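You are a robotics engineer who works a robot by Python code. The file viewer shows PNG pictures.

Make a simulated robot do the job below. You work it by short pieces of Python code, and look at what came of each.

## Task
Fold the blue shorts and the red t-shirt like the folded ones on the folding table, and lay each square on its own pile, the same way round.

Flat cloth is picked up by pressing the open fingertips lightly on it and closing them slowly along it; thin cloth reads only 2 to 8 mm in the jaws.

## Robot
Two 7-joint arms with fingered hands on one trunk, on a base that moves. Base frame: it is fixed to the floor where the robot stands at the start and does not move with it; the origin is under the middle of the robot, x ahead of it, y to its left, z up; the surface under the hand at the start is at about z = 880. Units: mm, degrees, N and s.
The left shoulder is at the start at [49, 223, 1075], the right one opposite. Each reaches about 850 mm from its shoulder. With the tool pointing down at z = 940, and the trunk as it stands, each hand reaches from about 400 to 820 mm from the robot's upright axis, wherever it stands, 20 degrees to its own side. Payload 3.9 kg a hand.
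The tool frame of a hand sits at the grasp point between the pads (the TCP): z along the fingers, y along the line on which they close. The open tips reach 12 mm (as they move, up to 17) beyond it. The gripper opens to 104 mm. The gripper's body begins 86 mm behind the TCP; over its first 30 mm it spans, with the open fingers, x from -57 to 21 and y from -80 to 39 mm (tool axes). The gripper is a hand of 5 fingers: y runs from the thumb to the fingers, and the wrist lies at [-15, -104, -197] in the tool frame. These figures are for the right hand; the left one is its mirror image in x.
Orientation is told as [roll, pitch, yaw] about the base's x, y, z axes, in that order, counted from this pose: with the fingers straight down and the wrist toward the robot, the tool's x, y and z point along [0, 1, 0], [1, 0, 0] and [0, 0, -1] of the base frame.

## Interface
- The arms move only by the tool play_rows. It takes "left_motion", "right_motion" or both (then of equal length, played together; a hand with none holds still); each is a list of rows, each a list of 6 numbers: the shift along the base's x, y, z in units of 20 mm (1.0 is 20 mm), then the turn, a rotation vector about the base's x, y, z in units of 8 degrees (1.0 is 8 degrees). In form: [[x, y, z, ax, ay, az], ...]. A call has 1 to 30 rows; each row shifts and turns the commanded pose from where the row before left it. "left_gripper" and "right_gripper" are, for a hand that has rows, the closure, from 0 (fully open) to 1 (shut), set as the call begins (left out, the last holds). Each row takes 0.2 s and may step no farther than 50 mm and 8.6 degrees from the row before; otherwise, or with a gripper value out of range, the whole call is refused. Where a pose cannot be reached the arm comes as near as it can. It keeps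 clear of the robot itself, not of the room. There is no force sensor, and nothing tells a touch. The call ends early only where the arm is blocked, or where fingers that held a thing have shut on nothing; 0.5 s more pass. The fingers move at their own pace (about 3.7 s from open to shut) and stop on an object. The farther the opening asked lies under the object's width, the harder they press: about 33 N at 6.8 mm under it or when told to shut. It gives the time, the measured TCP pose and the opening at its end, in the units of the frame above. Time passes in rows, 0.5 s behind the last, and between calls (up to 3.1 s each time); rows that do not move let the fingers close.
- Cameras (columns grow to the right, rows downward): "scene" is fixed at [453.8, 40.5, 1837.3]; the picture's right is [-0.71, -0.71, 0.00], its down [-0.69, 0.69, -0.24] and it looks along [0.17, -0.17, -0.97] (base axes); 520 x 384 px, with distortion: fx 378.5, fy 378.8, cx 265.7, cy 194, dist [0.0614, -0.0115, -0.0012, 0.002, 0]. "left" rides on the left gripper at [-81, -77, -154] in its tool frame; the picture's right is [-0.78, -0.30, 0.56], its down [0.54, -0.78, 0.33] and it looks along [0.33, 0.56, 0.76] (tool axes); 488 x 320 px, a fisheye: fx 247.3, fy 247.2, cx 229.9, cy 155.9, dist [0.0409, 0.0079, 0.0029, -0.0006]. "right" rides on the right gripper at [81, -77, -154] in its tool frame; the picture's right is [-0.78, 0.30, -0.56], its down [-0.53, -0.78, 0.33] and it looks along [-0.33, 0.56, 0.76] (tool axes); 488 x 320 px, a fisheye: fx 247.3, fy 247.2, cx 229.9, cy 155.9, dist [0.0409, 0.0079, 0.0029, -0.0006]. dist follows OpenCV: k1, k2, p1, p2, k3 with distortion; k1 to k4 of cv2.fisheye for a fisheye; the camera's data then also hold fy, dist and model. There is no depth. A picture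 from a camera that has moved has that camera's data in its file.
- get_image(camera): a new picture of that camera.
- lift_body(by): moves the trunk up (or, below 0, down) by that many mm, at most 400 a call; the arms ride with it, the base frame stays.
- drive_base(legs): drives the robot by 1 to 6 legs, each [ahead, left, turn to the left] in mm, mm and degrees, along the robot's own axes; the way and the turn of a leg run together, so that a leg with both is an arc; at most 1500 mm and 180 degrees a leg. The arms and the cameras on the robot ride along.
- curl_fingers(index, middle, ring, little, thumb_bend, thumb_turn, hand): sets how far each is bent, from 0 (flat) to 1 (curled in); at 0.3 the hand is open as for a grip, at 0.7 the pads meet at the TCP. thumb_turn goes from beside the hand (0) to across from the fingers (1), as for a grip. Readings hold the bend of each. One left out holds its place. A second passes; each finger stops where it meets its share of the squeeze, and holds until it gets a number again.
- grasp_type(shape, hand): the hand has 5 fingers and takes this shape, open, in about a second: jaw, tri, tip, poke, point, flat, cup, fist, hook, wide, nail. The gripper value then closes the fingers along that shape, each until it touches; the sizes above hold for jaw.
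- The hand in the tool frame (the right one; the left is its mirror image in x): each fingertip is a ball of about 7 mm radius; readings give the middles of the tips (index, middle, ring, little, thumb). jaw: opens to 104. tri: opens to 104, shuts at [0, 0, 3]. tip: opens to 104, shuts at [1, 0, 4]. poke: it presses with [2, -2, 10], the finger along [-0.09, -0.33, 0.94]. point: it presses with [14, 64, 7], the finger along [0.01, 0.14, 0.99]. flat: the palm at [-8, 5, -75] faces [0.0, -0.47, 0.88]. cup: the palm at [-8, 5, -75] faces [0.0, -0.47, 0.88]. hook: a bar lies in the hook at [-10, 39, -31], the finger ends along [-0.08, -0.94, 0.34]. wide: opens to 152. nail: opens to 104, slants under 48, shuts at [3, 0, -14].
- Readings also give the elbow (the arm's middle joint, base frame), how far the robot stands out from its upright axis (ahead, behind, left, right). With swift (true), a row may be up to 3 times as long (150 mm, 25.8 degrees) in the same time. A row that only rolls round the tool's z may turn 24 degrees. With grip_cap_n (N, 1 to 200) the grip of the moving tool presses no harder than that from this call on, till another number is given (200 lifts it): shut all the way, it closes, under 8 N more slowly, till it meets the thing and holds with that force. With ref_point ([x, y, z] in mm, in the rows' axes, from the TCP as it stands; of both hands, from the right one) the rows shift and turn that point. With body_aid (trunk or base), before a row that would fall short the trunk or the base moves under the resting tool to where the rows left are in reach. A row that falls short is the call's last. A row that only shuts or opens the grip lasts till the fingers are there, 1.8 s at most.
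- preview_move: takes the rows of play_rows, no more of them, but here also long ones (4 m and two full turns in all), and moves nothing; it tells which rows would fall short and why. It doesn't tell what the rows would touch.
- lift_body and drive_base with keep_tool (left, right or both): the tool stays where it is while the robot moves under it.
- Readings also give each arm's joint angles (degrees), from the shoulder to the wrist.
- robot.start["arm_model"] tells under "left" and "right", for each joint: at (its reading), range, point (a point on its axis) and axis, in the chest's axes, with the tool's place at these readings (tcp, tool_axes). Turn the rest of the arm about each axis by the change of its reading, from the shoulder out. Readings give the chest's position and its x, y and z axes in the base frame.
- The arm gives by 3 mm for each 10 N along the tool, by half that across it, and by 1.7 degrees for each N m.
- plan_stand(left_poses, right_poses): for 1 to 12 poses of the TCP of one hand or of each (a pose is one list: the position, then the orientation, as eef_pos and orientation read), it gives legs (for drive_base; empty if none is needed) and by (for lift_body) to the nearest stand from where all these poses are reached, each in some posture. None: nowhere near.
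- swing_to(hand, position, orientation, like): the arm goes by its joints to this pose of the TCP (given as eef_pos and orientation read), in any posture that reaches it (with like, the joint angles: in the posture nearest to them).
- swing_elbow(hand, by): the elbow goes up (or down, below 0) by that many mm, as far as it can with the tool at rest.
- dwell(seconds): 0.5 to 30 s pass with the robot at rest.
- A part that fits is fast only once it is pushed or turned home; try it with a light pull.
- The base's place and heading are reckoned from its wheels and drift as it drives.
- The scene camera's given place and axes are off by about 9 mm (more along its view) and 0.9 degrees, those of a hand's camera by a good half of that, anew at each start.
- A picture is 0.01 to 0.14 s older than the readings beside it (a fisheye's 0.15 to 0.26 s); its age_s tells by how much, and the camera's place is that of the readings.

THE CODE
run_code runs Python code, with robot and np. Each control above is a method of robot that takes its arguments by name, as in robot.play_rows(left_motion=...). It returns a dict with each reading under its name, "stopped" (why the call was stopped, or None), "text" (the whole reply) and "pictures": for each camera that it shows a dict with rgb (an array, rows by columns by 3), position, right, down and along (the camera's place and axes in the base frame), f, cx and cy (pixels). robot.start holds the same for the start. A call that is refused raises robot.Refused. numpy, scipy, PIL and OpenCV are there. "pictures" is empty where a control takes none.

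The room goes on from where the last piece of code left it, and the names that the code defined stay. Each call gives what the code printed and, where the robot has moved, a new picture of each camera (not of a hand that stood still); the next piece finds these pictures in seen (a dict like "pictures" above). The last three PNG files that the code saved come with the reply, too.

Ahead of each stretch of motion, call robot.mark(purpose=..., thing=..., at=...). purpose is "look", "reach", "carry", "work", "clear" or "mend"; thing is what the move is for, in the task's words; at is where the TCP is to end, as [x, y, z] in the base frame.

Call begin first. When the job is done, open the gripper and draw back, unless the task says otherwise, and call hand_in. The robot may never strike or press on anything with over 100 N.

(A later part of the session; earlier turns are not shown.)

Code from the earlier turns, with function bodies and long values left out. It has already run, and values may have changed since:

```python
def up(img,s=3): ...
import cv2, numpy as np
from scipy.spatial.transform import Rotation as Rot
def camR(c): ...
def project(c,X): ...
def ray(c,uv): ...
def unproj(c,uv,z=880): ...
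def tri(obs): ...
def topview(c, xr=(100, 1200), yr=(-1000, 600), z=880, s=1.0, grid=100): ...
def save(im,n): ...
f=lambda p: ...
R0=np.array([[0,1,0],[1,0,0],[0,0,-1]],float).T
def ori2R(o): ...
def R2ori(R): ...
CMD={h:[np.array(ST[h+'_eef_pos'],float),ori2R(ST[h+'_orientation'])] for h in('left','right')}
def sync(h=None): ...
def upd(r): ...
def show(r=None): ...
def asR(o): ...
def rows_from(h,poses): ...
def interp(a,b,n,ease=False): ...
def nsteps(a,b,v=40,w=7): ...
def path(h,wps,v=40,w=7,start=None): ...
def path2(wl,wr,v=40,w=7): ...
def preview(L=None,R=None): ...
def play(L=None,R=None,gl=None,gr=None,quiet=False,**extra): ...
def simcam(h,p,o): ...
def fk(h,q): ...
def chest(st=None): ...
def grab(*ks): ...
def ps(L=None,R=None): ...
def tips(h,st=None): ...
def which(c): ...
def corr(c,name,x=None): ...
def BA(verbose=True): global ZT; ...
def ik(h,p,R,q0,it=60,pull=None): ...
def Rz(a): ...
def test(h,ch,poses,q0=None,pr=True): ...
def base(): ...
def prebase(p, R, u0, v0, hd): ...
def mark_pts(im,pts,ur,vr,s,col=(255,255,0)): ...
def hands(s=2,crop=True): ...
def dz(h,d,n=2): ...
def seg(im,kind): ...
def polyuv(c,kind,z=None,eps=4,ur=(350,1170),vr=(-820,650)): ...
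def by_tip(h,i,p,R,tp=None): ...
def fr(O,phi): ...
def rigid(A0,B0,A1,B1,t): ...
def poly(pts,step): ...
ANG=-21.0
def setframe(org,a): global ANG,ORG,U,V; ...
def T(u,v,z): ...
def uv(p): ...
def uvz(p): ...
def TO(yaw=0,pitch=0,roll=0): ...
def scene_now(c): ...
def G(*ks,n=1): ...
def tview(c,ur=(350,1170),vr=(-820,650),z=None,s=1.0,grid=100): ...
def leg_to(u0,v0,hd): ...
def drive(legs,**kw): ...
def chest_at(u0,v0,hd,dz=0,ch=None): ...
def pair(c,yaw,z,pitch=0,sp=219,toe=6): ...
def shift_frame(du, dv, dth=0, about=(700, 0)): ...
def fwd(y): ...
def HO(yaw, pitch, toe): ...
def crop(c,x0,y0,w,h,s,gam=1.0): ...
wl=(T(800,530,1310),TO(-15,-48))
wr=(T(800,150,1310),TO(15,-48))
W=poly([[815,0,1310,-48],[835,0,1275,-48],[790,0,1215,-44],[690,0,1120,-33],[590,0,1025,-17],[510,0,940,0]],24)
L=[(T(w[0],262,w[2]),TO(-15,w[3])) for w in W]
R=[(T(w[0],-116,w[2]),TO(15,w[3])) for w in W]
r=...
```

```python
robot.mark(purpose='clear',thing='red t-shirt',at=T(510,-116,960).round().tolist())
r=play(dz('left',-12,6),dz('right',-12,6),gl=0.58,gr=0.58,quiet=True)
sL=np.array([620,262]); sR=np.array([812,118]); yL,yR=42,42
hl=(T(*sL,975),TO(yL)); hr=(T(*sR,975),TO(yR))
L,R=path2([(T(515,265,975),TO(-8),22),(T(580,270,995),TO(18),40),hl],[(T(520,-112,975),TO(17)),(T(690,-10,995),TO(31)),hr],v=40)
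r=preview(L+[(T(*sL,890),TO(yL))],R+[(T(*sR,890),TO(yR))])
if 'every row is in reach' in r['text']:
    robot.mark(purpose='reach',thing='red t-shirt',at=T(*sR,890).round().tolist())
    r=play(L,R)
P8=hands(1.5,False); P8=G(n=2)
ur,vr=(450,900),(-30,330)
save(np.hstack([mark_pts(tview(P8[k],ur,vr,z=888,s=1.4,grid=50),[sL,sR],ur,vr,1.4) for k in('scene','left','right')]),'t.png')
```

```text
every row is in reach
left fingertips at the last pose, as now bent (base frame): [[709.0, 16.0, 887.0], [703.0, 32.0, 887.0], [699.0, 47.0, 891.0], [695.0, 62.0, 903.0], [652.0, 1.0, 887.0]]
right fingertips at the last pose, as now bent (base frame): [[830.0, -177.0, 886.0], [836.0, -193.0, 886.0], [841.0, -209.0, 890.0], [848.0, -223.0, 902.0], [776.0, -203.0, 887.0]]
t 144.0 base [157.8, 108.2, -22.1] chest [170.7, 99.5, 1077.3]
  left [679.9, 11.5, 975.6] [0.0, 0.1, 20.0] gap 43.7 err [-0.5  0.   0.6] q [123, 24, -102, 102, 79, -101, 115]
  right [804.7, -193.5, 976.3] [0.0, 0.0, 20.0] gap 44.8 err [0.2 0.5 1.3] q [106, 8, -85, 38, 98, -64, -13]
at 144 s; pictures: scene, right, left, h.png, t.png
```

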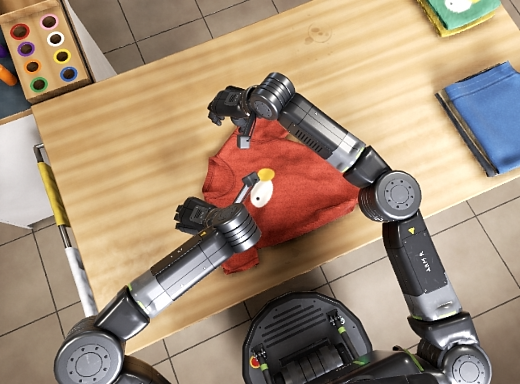

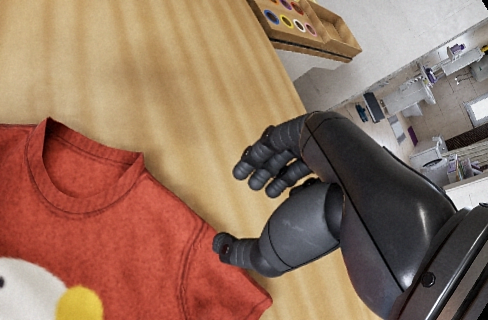

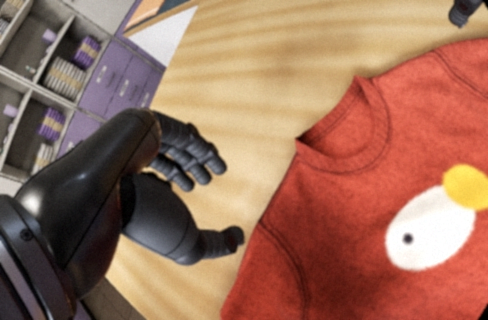

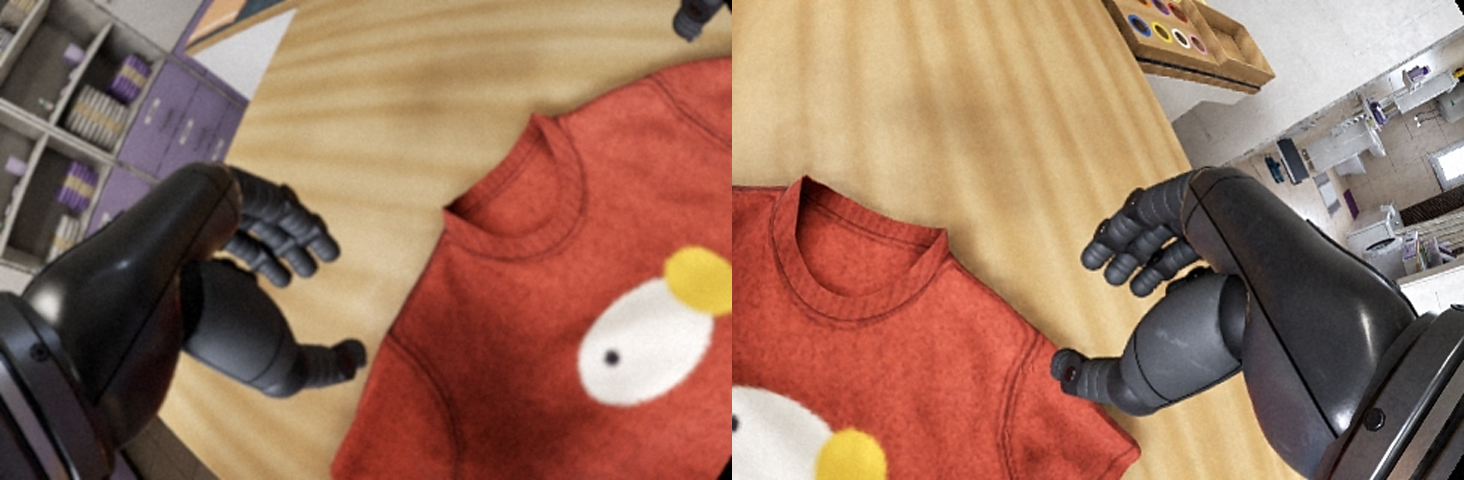

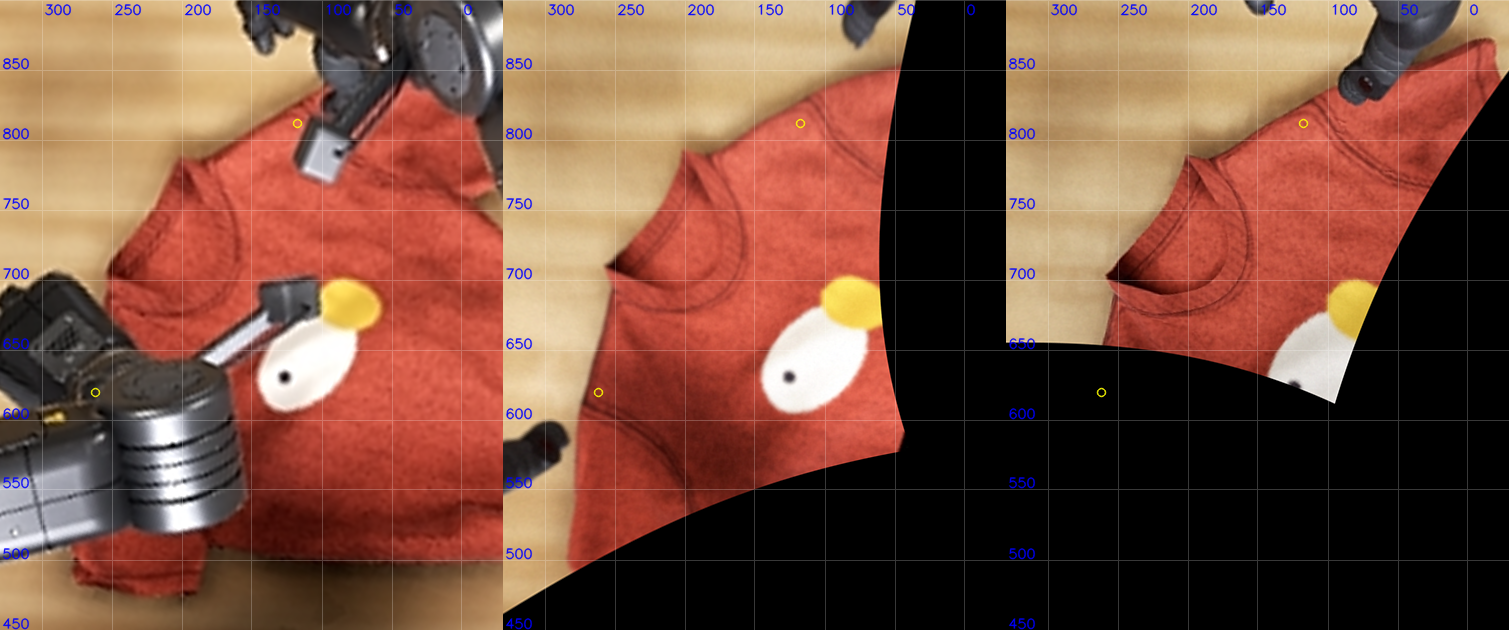

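```python
def pinch(aL=None,aR=None,zp=889.5,close_rows=10,look=True):
    L=R=None
    def desc(h,a):
        p=np.array(a[0]); p[2]=zp; q=p+[0,0,16]
        return [(q,a[1]),(p,a[1])]
    ws={h:desc(h,a) for h,a in(('left',aL),('right',aR)) if a is not None}
    n=max(nsteps(CMD[h],w[0],18,6) for h,w in ws.items())
    P={h:interp(CMD[h],w[0],n,True)+interp(w[0],w[1],3) for h,w in ws.items()}
    r=preview(P.get('left'),P.get('right'))
    if 'every row is in reach' not in r['text']: return None
    r=play(P.get('left'),P.get('right'))
    if look:
        Q=G('left','right'); save(np.hstack([up(Q['left']['rgb'],1.5),up(Q['right']['rgb'],1.5)]),'h0.png')
    r=play(dz('left',0.5,close_rows) if aL else None,dz('right',0.5,close_rows) if aR else None,gl=1 if aL else None,gr=1 if aR else None)
    return r
sL=np.array([621,263]); sR=np.array([813,119])
r=pinch((T(*sL,0),TO(45)),(T(*sR,0),TO(42)))
if r:
    robot.mark(purpose='work',thing='red t-shirt',at=T(*sR,950).round().tolist())
    r=play(dz('left',60,5),dz('right',60,5))
    P9=hands()
```

```text
every row is in reach
left fingertips at the last pose, as now bent (base frame): [[710.0, 18.0, 886.0], [704.0, 34.0, 886.0], [698.0, 49.0, 890.0], [694.0, 63.0, 902.0], [654.0, 0.0, 887.0]]
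right fingertips at the last pose, as now bent (base frame): [[831.0, -177.0, 886.0], [837.0, -193.0, 886.0], [843.0, -209.0, 890.0], [850.0, -222.0, 902.0], [778.0, -203.0, 887.0]]
t 145.8 base [157.8, 108.2, -22.1] chest [169.6, 99.7, 1077.7]
  left [680.9, 12.4, 892.3] [0.1, 0.3, 22.7] gap 44.1 err [-0.8  0.4  2.8] q [115, 23, -107, 104, 72, -97, 124]
  right [805.0, -193.3, 892.6] [0.0, 0.0, 19.9] gap 44.8 err [-0.8  0.1  3.1] q [98, 10, -86, 42, 94, -57, -12]
t 150.4 base [157.8, 108.2, -22.1] chest [169.4, 99.5, 1077.6]
  left [680.6, 11.7, 892.1] [0.1, 0.2, 22.7] gap 0.0 err [-1.1 -0.3  2.1] q [114, 23, -107, 104, 72, -97, 124]
  right [805.2, -193.6, 893.3] [0.0, -0.1, 19.9] gap 0.0 err [-0.6 -0.2  3.3] q [98, 10, -86, 42, 94, -56, -12]
t 152.5 base [157.8, 108.2, -22.1] chest [170.9, 99.3, 1076.8]
  left [680.6, 12.4, 950.5] [0.1, 0.2, 22.7] gap 0.0 err [-1.1  0.4  0.5] q [121, 23, -103, 102, 78, -101, 119]
  right [806.0, -192.3, 949.7] [0.0, 0.0, 20.0] gap 0.0 err [ 0.2  1.1 -0.3] q [104, 8, -86, 40, 98, -61, -12]
at 153 s; pictures: scene, right, left, h0.png, h.png
```

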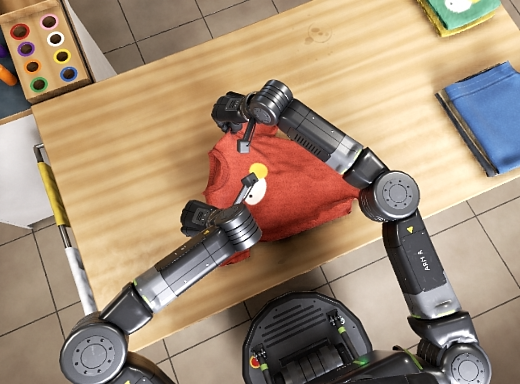

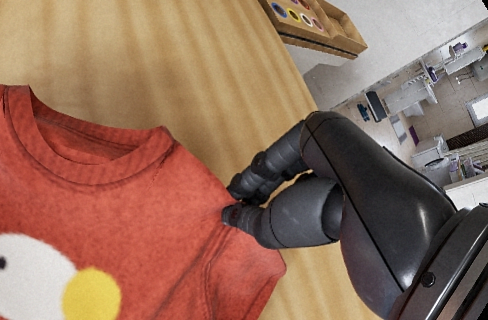

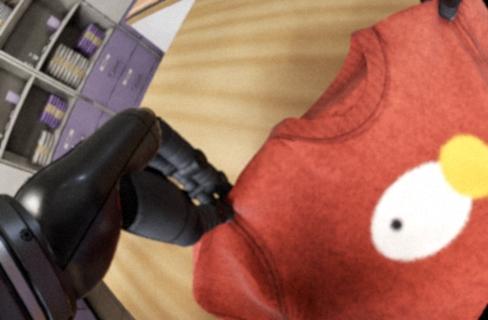

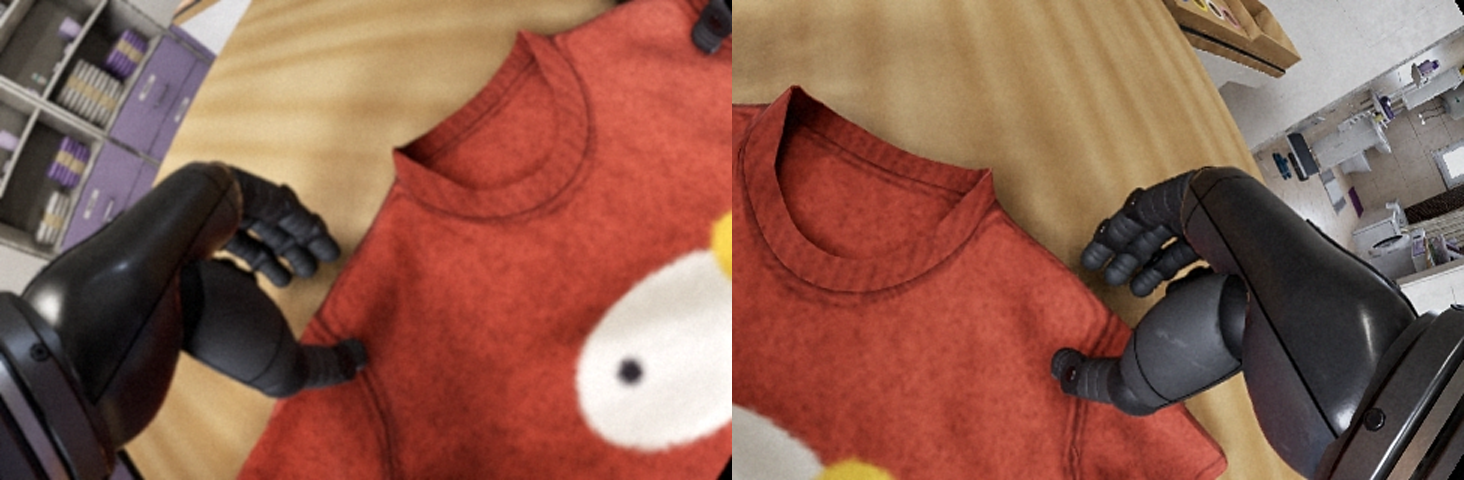

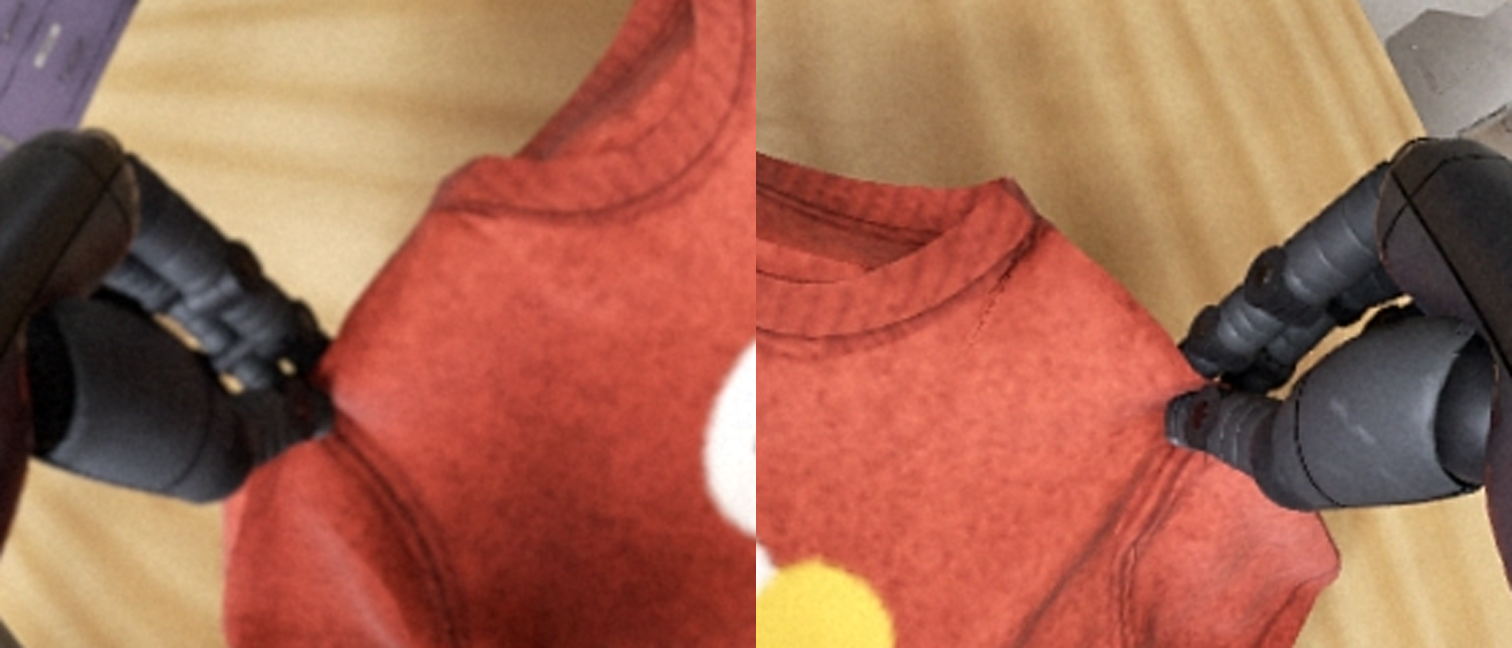

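```python
def pair2(c,yaw,z,pitch,sp,tl,tr):
    y=np.radians(yaw); l=np.array([-np.sin(y),np.cos(y)]); c=np.array(c,float)
    M=Rz(yaw+ANG)@Rot.from_euler('y',pitch,degrees=True).as_matrix()
    return (T(*(c+l*sp/2),z),M@Rz(tl)@R0),(T(*(c-l*sp/2),z),M@Rz(tr)@R0)
def pairs(W):
    pr=[pair2(w[:2],w[3],w[2],w[4],w[5],w[6],w[7]) for w in W]; return [p[0] for p in pr],[p[1] for p in pr]
W=poly([[717,191,950,53.1,0,240,-8,-11],[720,170,1080,40,-14,241,-8,-5],[750,155,1220,20,-32,242,-8,3],[800,150,1335,0,-48,243,-8,8]],26)
L,R=pairs(W)
r=preview(L,R)
if 'every row is in reach' in r['text']:
    robot.mark(purpose='work',thing='red t-shirt',at=R[-1][0].round().tolist())
    r=play(L,R)
    P9=hands(1.5,False); save(crop(P9['scene'],60,0,380,260,3.6),'s.png')
```

```text
every row is in reach
left fingertips at the last pose, as now bent (base frame): [[852.0, -55.0, 1334.0], [860.0, -39.0, 1336.0], [863.0, -23.0, 1338.0], [863.0, -6.0, 1350.0], [848.0, -43.0, 1327.0]]
right fingertips at the last pose, as now bent (base frame): [[769.0, -267.0, 1335.0], [761.0, -282.0, 1335.0], [753.0, -298.0, 1338.0], [740.0, -308.0, 1349.0], [758.0, -271.0, 1327.0]]
t 156.3 base [157.8, 108.2, -22.1] chest [170.7, 99.2, 1076.1]
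  left [851.2, -47.4, 1336.0] [8.7, -47.3, -33.7] gap 0.0 err [ 0.4 -0.3  1. ] q [138, 25, -95, 68, 59, -51, 48]
  right [760.0, -271.8, 1335.2] [-9.2, -47.3, -9.7] gap 0.0 err [0.2 0.6 0.2] q [134, 25, -89, 69, 56, -54, 46]
at 157 s; pictures: scene, right, left, h.png, s.png
```

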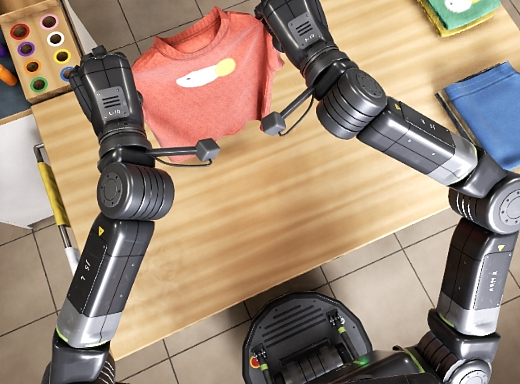

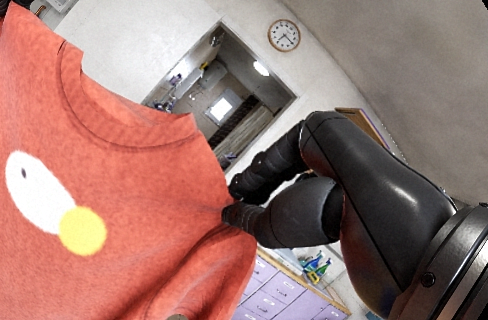

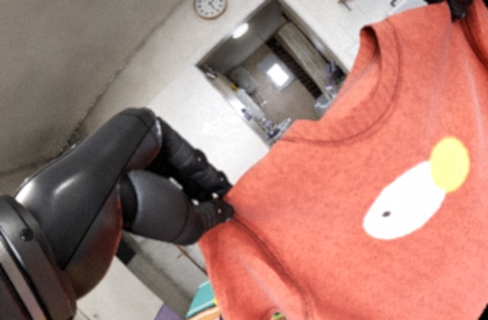

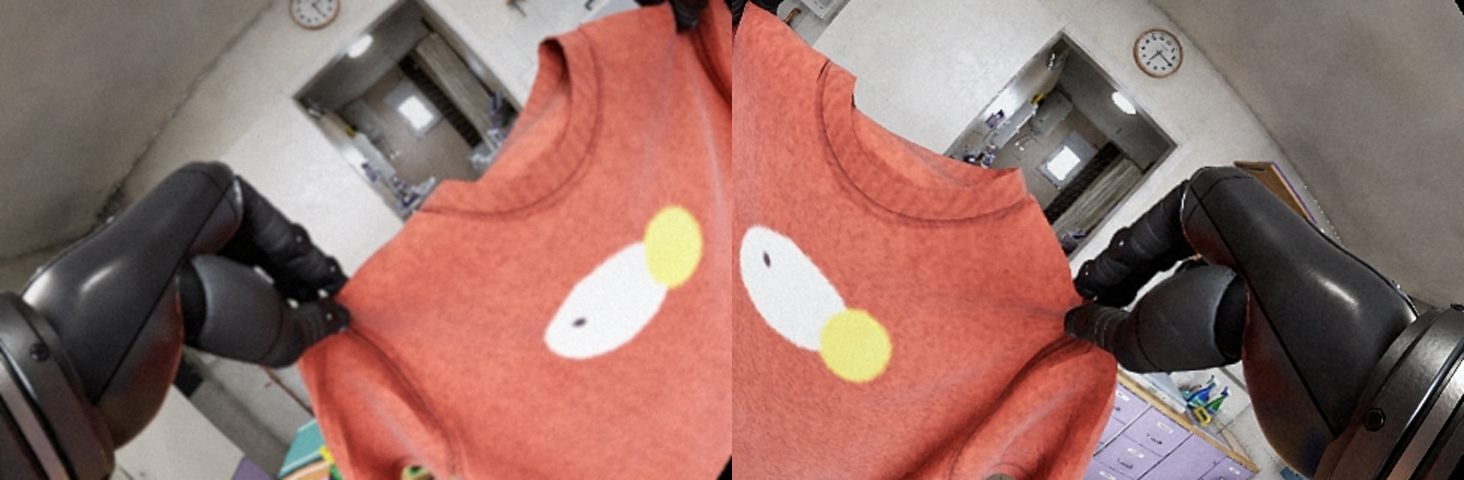

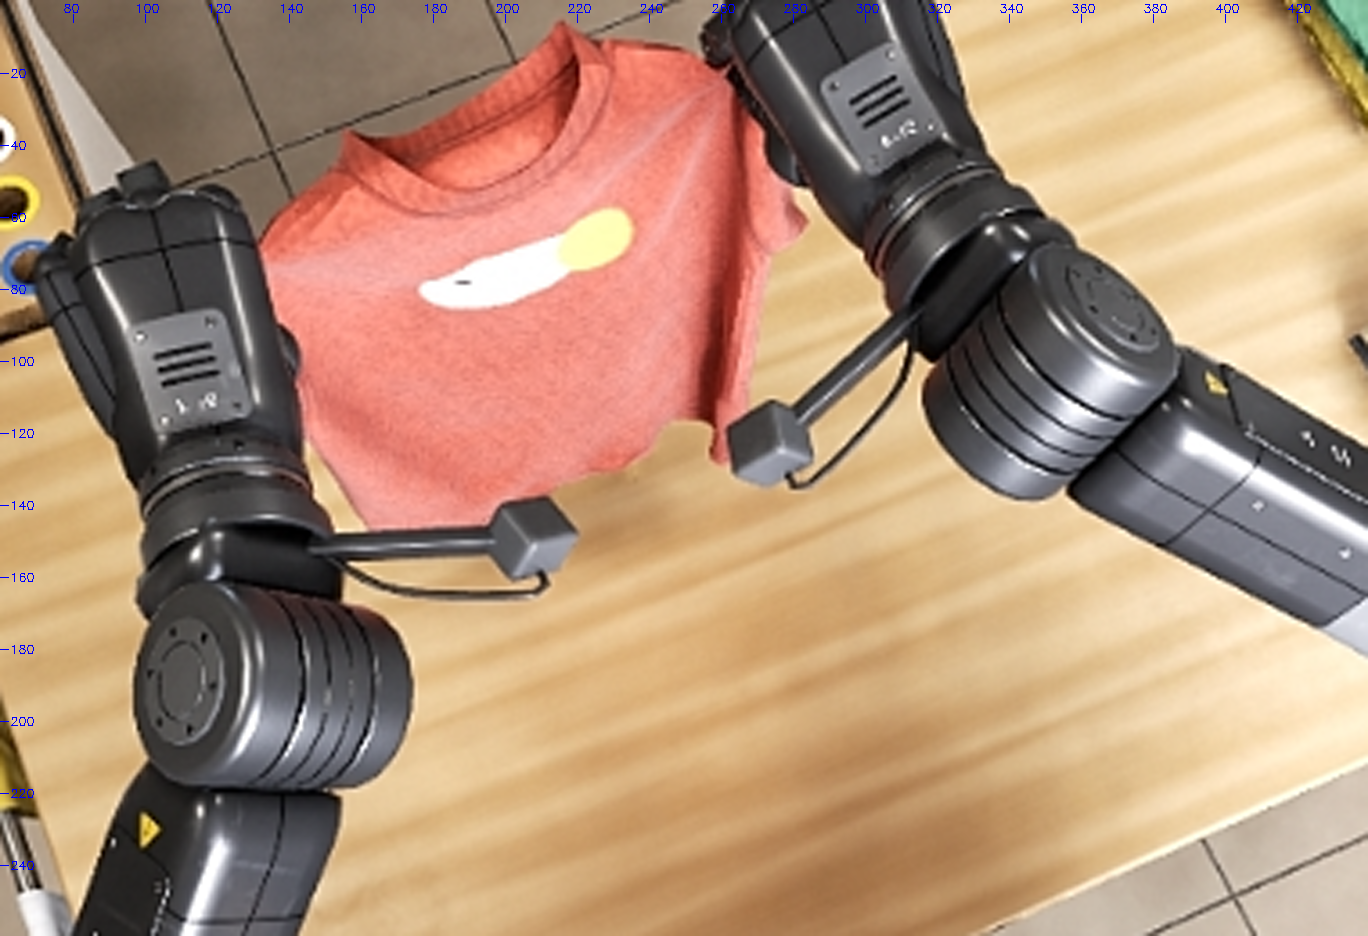

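```python
def sym(u,vc,z,pitch,toe,sp,yaw=0):
    y=np.radians(yaw); l=np.array([-np.sin(y),np.cos(y)]); c=np.array([u,vc],float)
    return (T(*(c+l*sp/2),z),TO(yaw-toe,pitch)),(T(*(c-l*sp/2),z),TO(yaw+toe,pitch))
a,b=sym(872,150,1300,-52,28,250)
L,R=interp(CMD['left'],a,7,True),interp(CMD['right'],b,7,True)
r=preview(L,R)
if 'every row is in reach' in r['text']:
    robot.mark(purpose='work',thing='red t-shirt',at=b[0].round().tolist())
    r=play(L,R)
    P9=hands(1.5,False); save(crop(P9['scene'],60,0,300,200,4.5),'s.png')
```

```text
every row is in reach
left fingertips at the last pose, as now bent (base frame): [[916.0, -79.0, 1301.0], [931.0, -66.0, 1300.0], [939.0, -53.0, 1301.0], [946.0, -37.0, 1310.0], [917.0, -68.0, 1293.0]]
right fingertips at the last pose, as now bent (base frame): [[832.0, -294.0, 1301.0], [830.0, -311.0, 1299.0], [829.0, -329.0, 1300.0], [821.0, -344.0, 1309.0], [824.0, -301.0, 1292.0]]
t 160.9 base [157.8, 108.2, -22.1] chest [170.7, 99.1, 1077.0]
  left [918.4, -71.4, 1301.5] [0.3, -52.0, -50.1] gap 0.0 err [-0.5 -0.5  1.5] q [121, 24, -79, 47, 96, -30, -4]
  right [824.9, -302.1, 1300.5] [-0.2, -52.0, 6.0] gap 0.0 err [-0.3  0.6  0.5] q [119, 23, -73, 46, 92, -32, -4]
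at 161 s; pictures: scene, right, left, h.png, s.png
```

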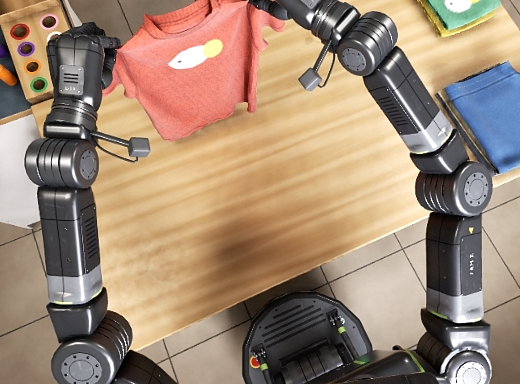

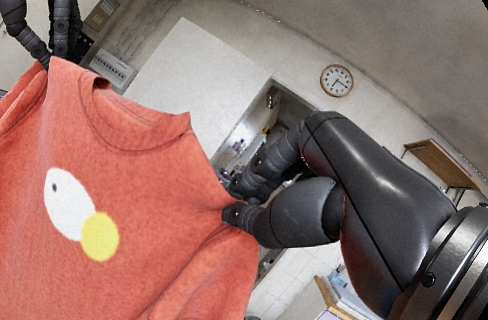

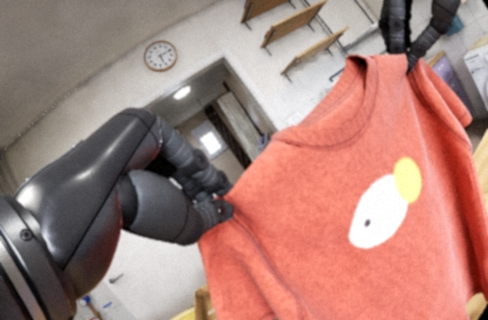

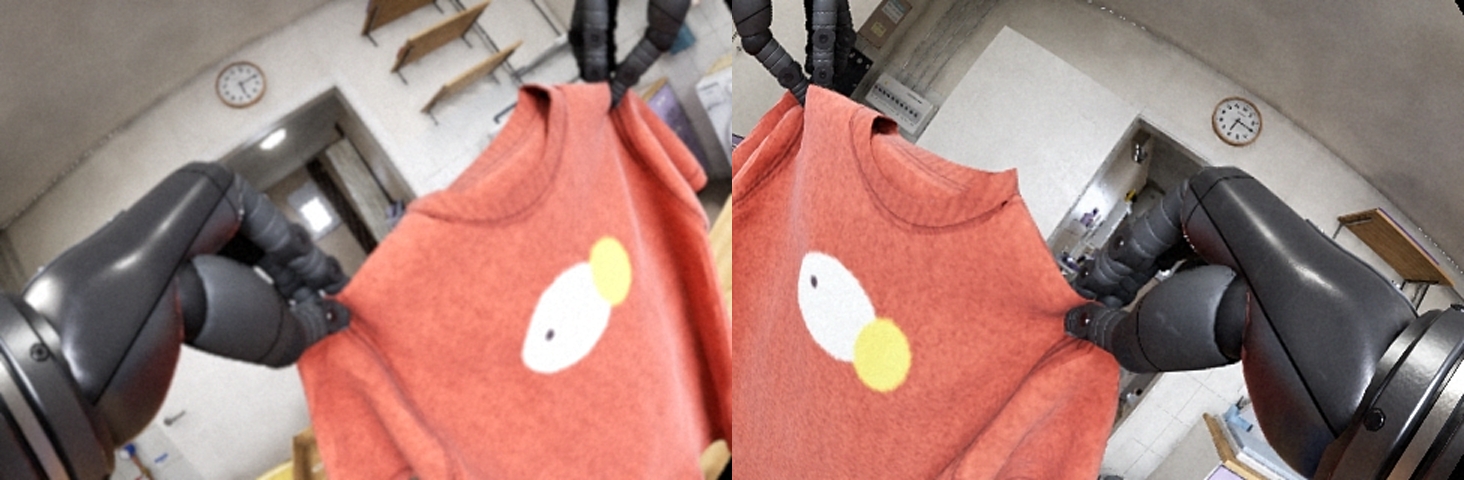

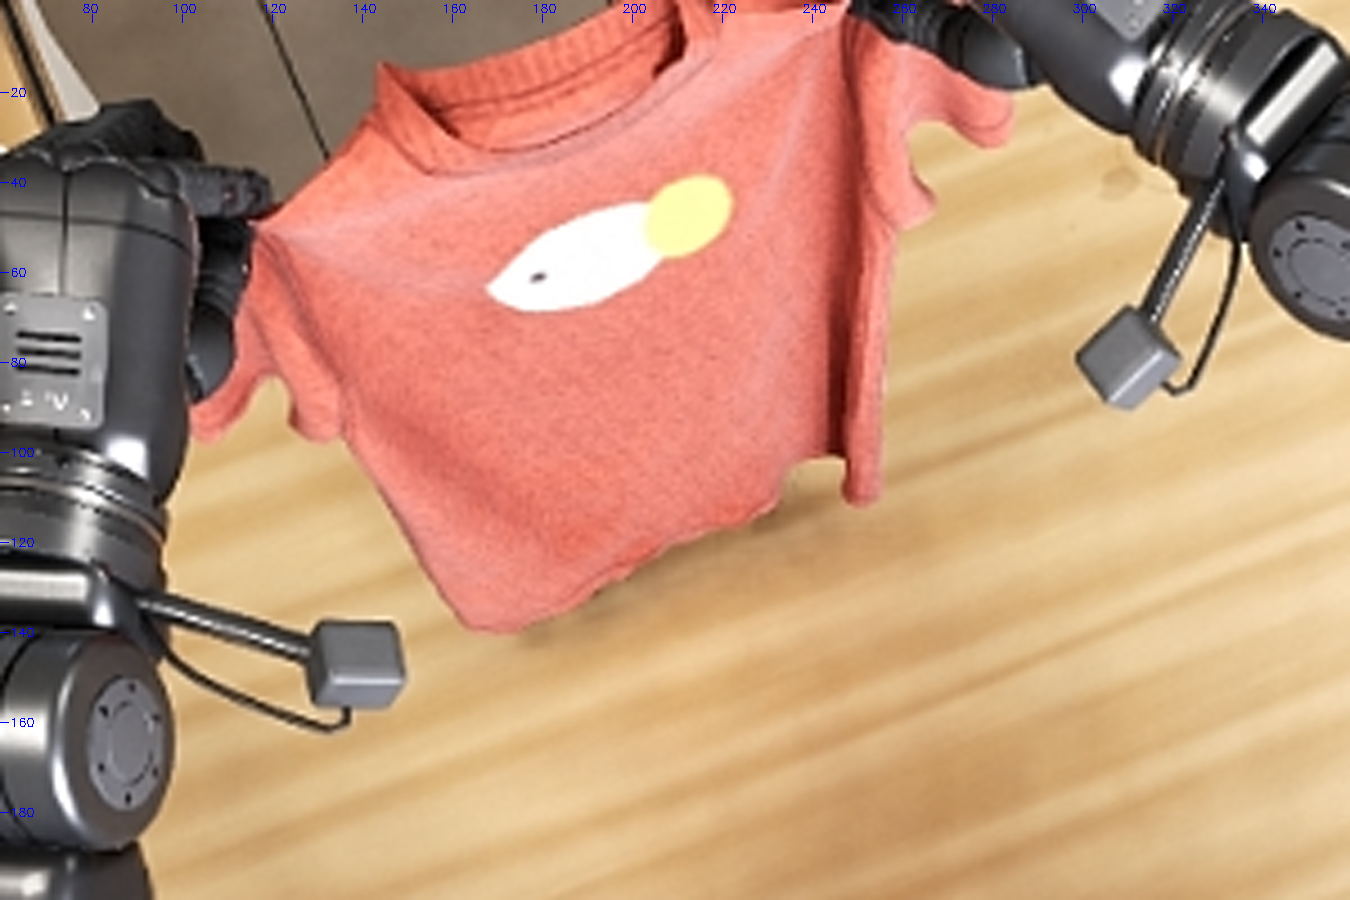

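```python
W=poly([[872,0,1300,-52,28],[855,0,1262,-50,28],[765,0,1190,-43,29],[650,0,1080,-28,31],[545,0,975,-12,34],[478,0,905,0,36]],24)
pr=[sym(w[0],150,w[2],w[3],w[4],249) for w in W]; L=[p[0] for p in pr]; R=[p[1] for p in pr]
r=preview(L,R)
if 'every row is in reach' in r['text']:
    robot.mark(purpose='work',thing='red t-shirt',at=R[-1][0].round().tolist())
    r=play(L,R)
    P9=hands(1.5,False); P9=G(n=3); save(tview(P9['scene'],(380,980),(-200,500),z=888,s=1.9,grid=50),'ts.png')
```

```text
every row is in reach
left fingertips at the last pose, as now bent (base frame): [[549.0, 70.0, 902.0], [564.0, 81.0, 901.0], [576.0, 91.0, 905.0], [590.0, 97.0, 917.0], [550.0, 84.0, 903.0]]
right fingertips at the last pose, as now bent (base frame): [[463.0, -146.0, 900.0], [465.0, -163.0, 901.0], [467.0, -181.0, 904.0], [471.0, -194.0, 917.0], [453.0, -154.0, 902.0]]
t 167.8 base [157.8, 108.2, -22.1] chest [169.3, 99.8, 1075.6]
  left [552.5, 76.1, 905.5] [-0.1, 0.0, -57.8] gap 0.0 err [-0.9 -0.2  0.5] q [119, 58, -105, 140, 70, -59, 55]
  right [459.4, -153.1, 905.2] [-0.1, -0.3, 13.9] gap 0.0 err [-0.7  1.5  0.2] q [111, 59, -96, 141, 69, -63, 52]
at 168 s; pictures: scene, right, left, h.png, ts.png
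```

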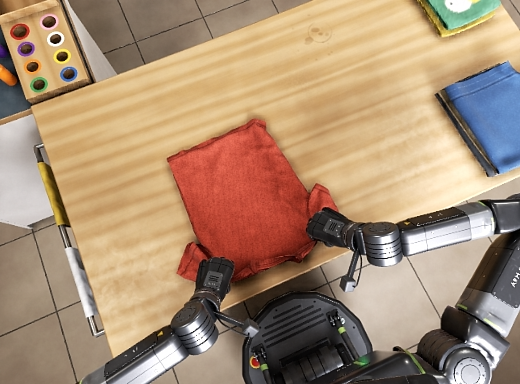

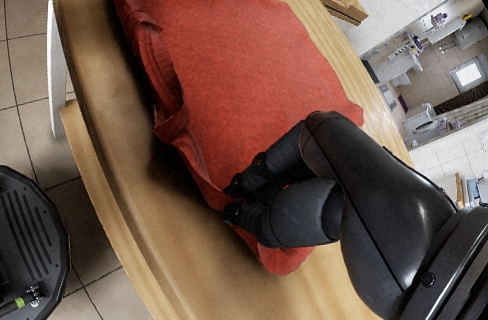

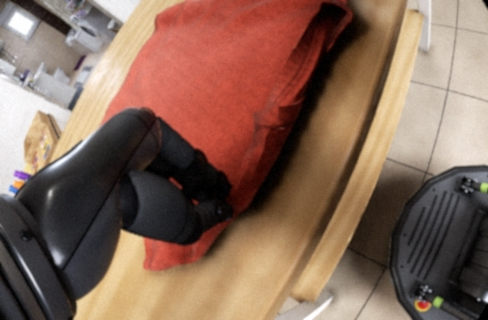

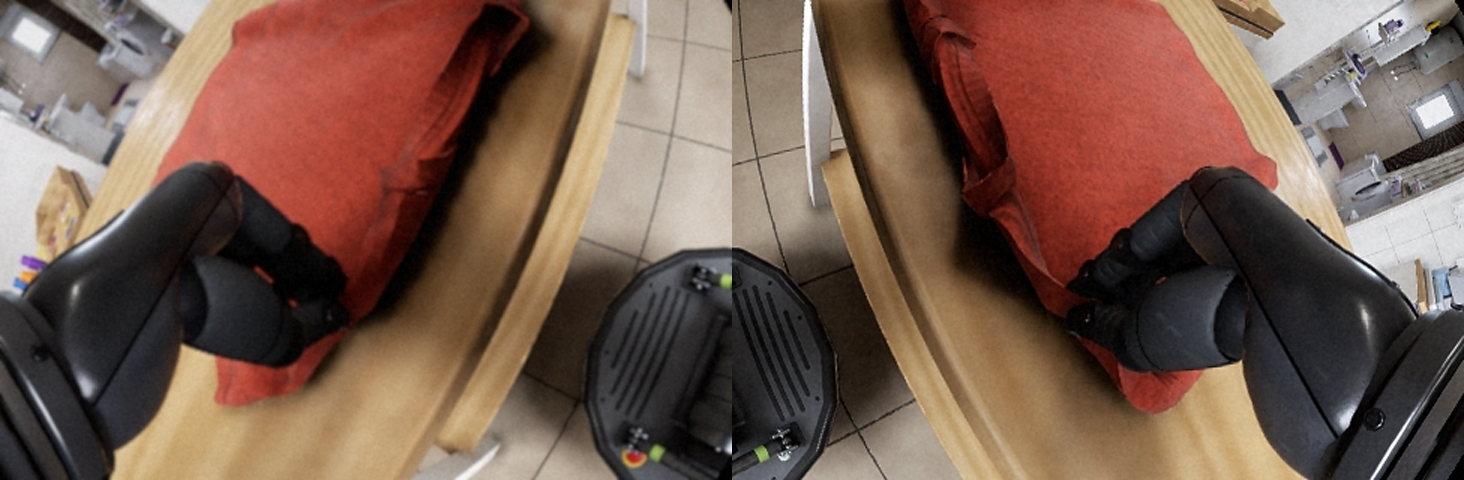

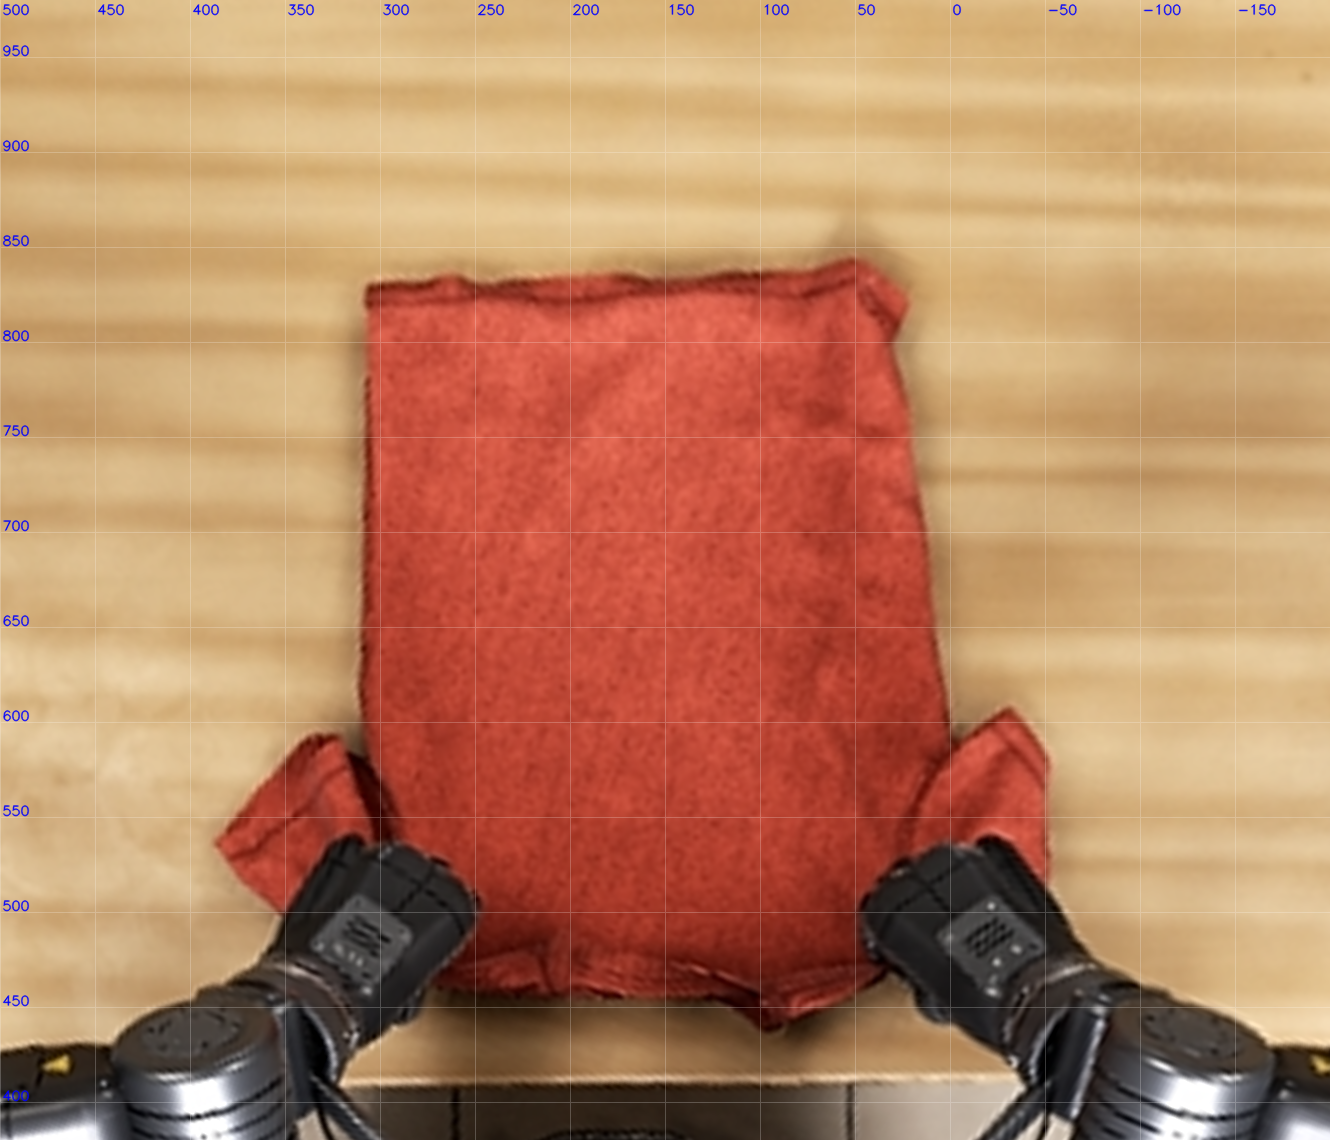

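```python
robot.mark(purpose='clear',thing='red t-shirt',at=T(540,-60,1020).round().tolist())
r=play(dz('left',3,7),dz('right',3,7),gl=0.58,gr=0.58,quiet=True)
a1,b1=sym(482,150,950,0,36,255); a,b=sym(560,150,1030,0,25,470)
L,R=path2([a1+(18,),a+(35,)],[b1,b])
r=preview(L,R)
if 'every row is in reach' in r['text']: r=play(L,R)
P9=hands(1.5,False); P9=G(n=3); save(tview(P9['scene'],(380,980),(-200,500),z=888,s=1.9,grid=50),'ts.png')
ur,vr=(400,880),(-120,420)
save(np.hstack([tview(P9[k],ur,vr,z=888,s=1.4,grid=50) for k in('left','right')]),'t.png')
```

```text
every row is in reach
left fingertips at the last pose, as now bent (base frame): [[686.0, 123.0, 1026.0], [698.0, 134.0, 1026.0], [711.0, 146.0, 1030.0], [723.0, 155.0, 1042.0], [650.0, 170.0, 1027.0]]
right fingertips at the last pose, as now bent (base frame): [[524.0, -279.0, 1026.0], [524.0, -296.0, 1026.0], [526.0, -312.0, 1030.0], [528.0, -328.0, 1043.0], [465.0, -288.0, 1027.0]]
t 172.6 base [157.8, 108.2, -22.1] chest [169.0, 99.9, 1076.4]
  left [669.9, 148.2, 1030.9] [-0.1, 0.1, -47.2] gap 44.8 err [-0.9  0.2  0.9] q [131, 66, -98, 117, 95, -71, 29]
  right [494.6, -287.0, 1030.1] [0.0, -0.3, 3.3] gap 44.8 err [-0.2  0.8  0.1] q [124, 67, -90, 117, 93, -73, 28]
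at 173 s; pictures: scene, right, left, h.png, ts.png, t.png
```

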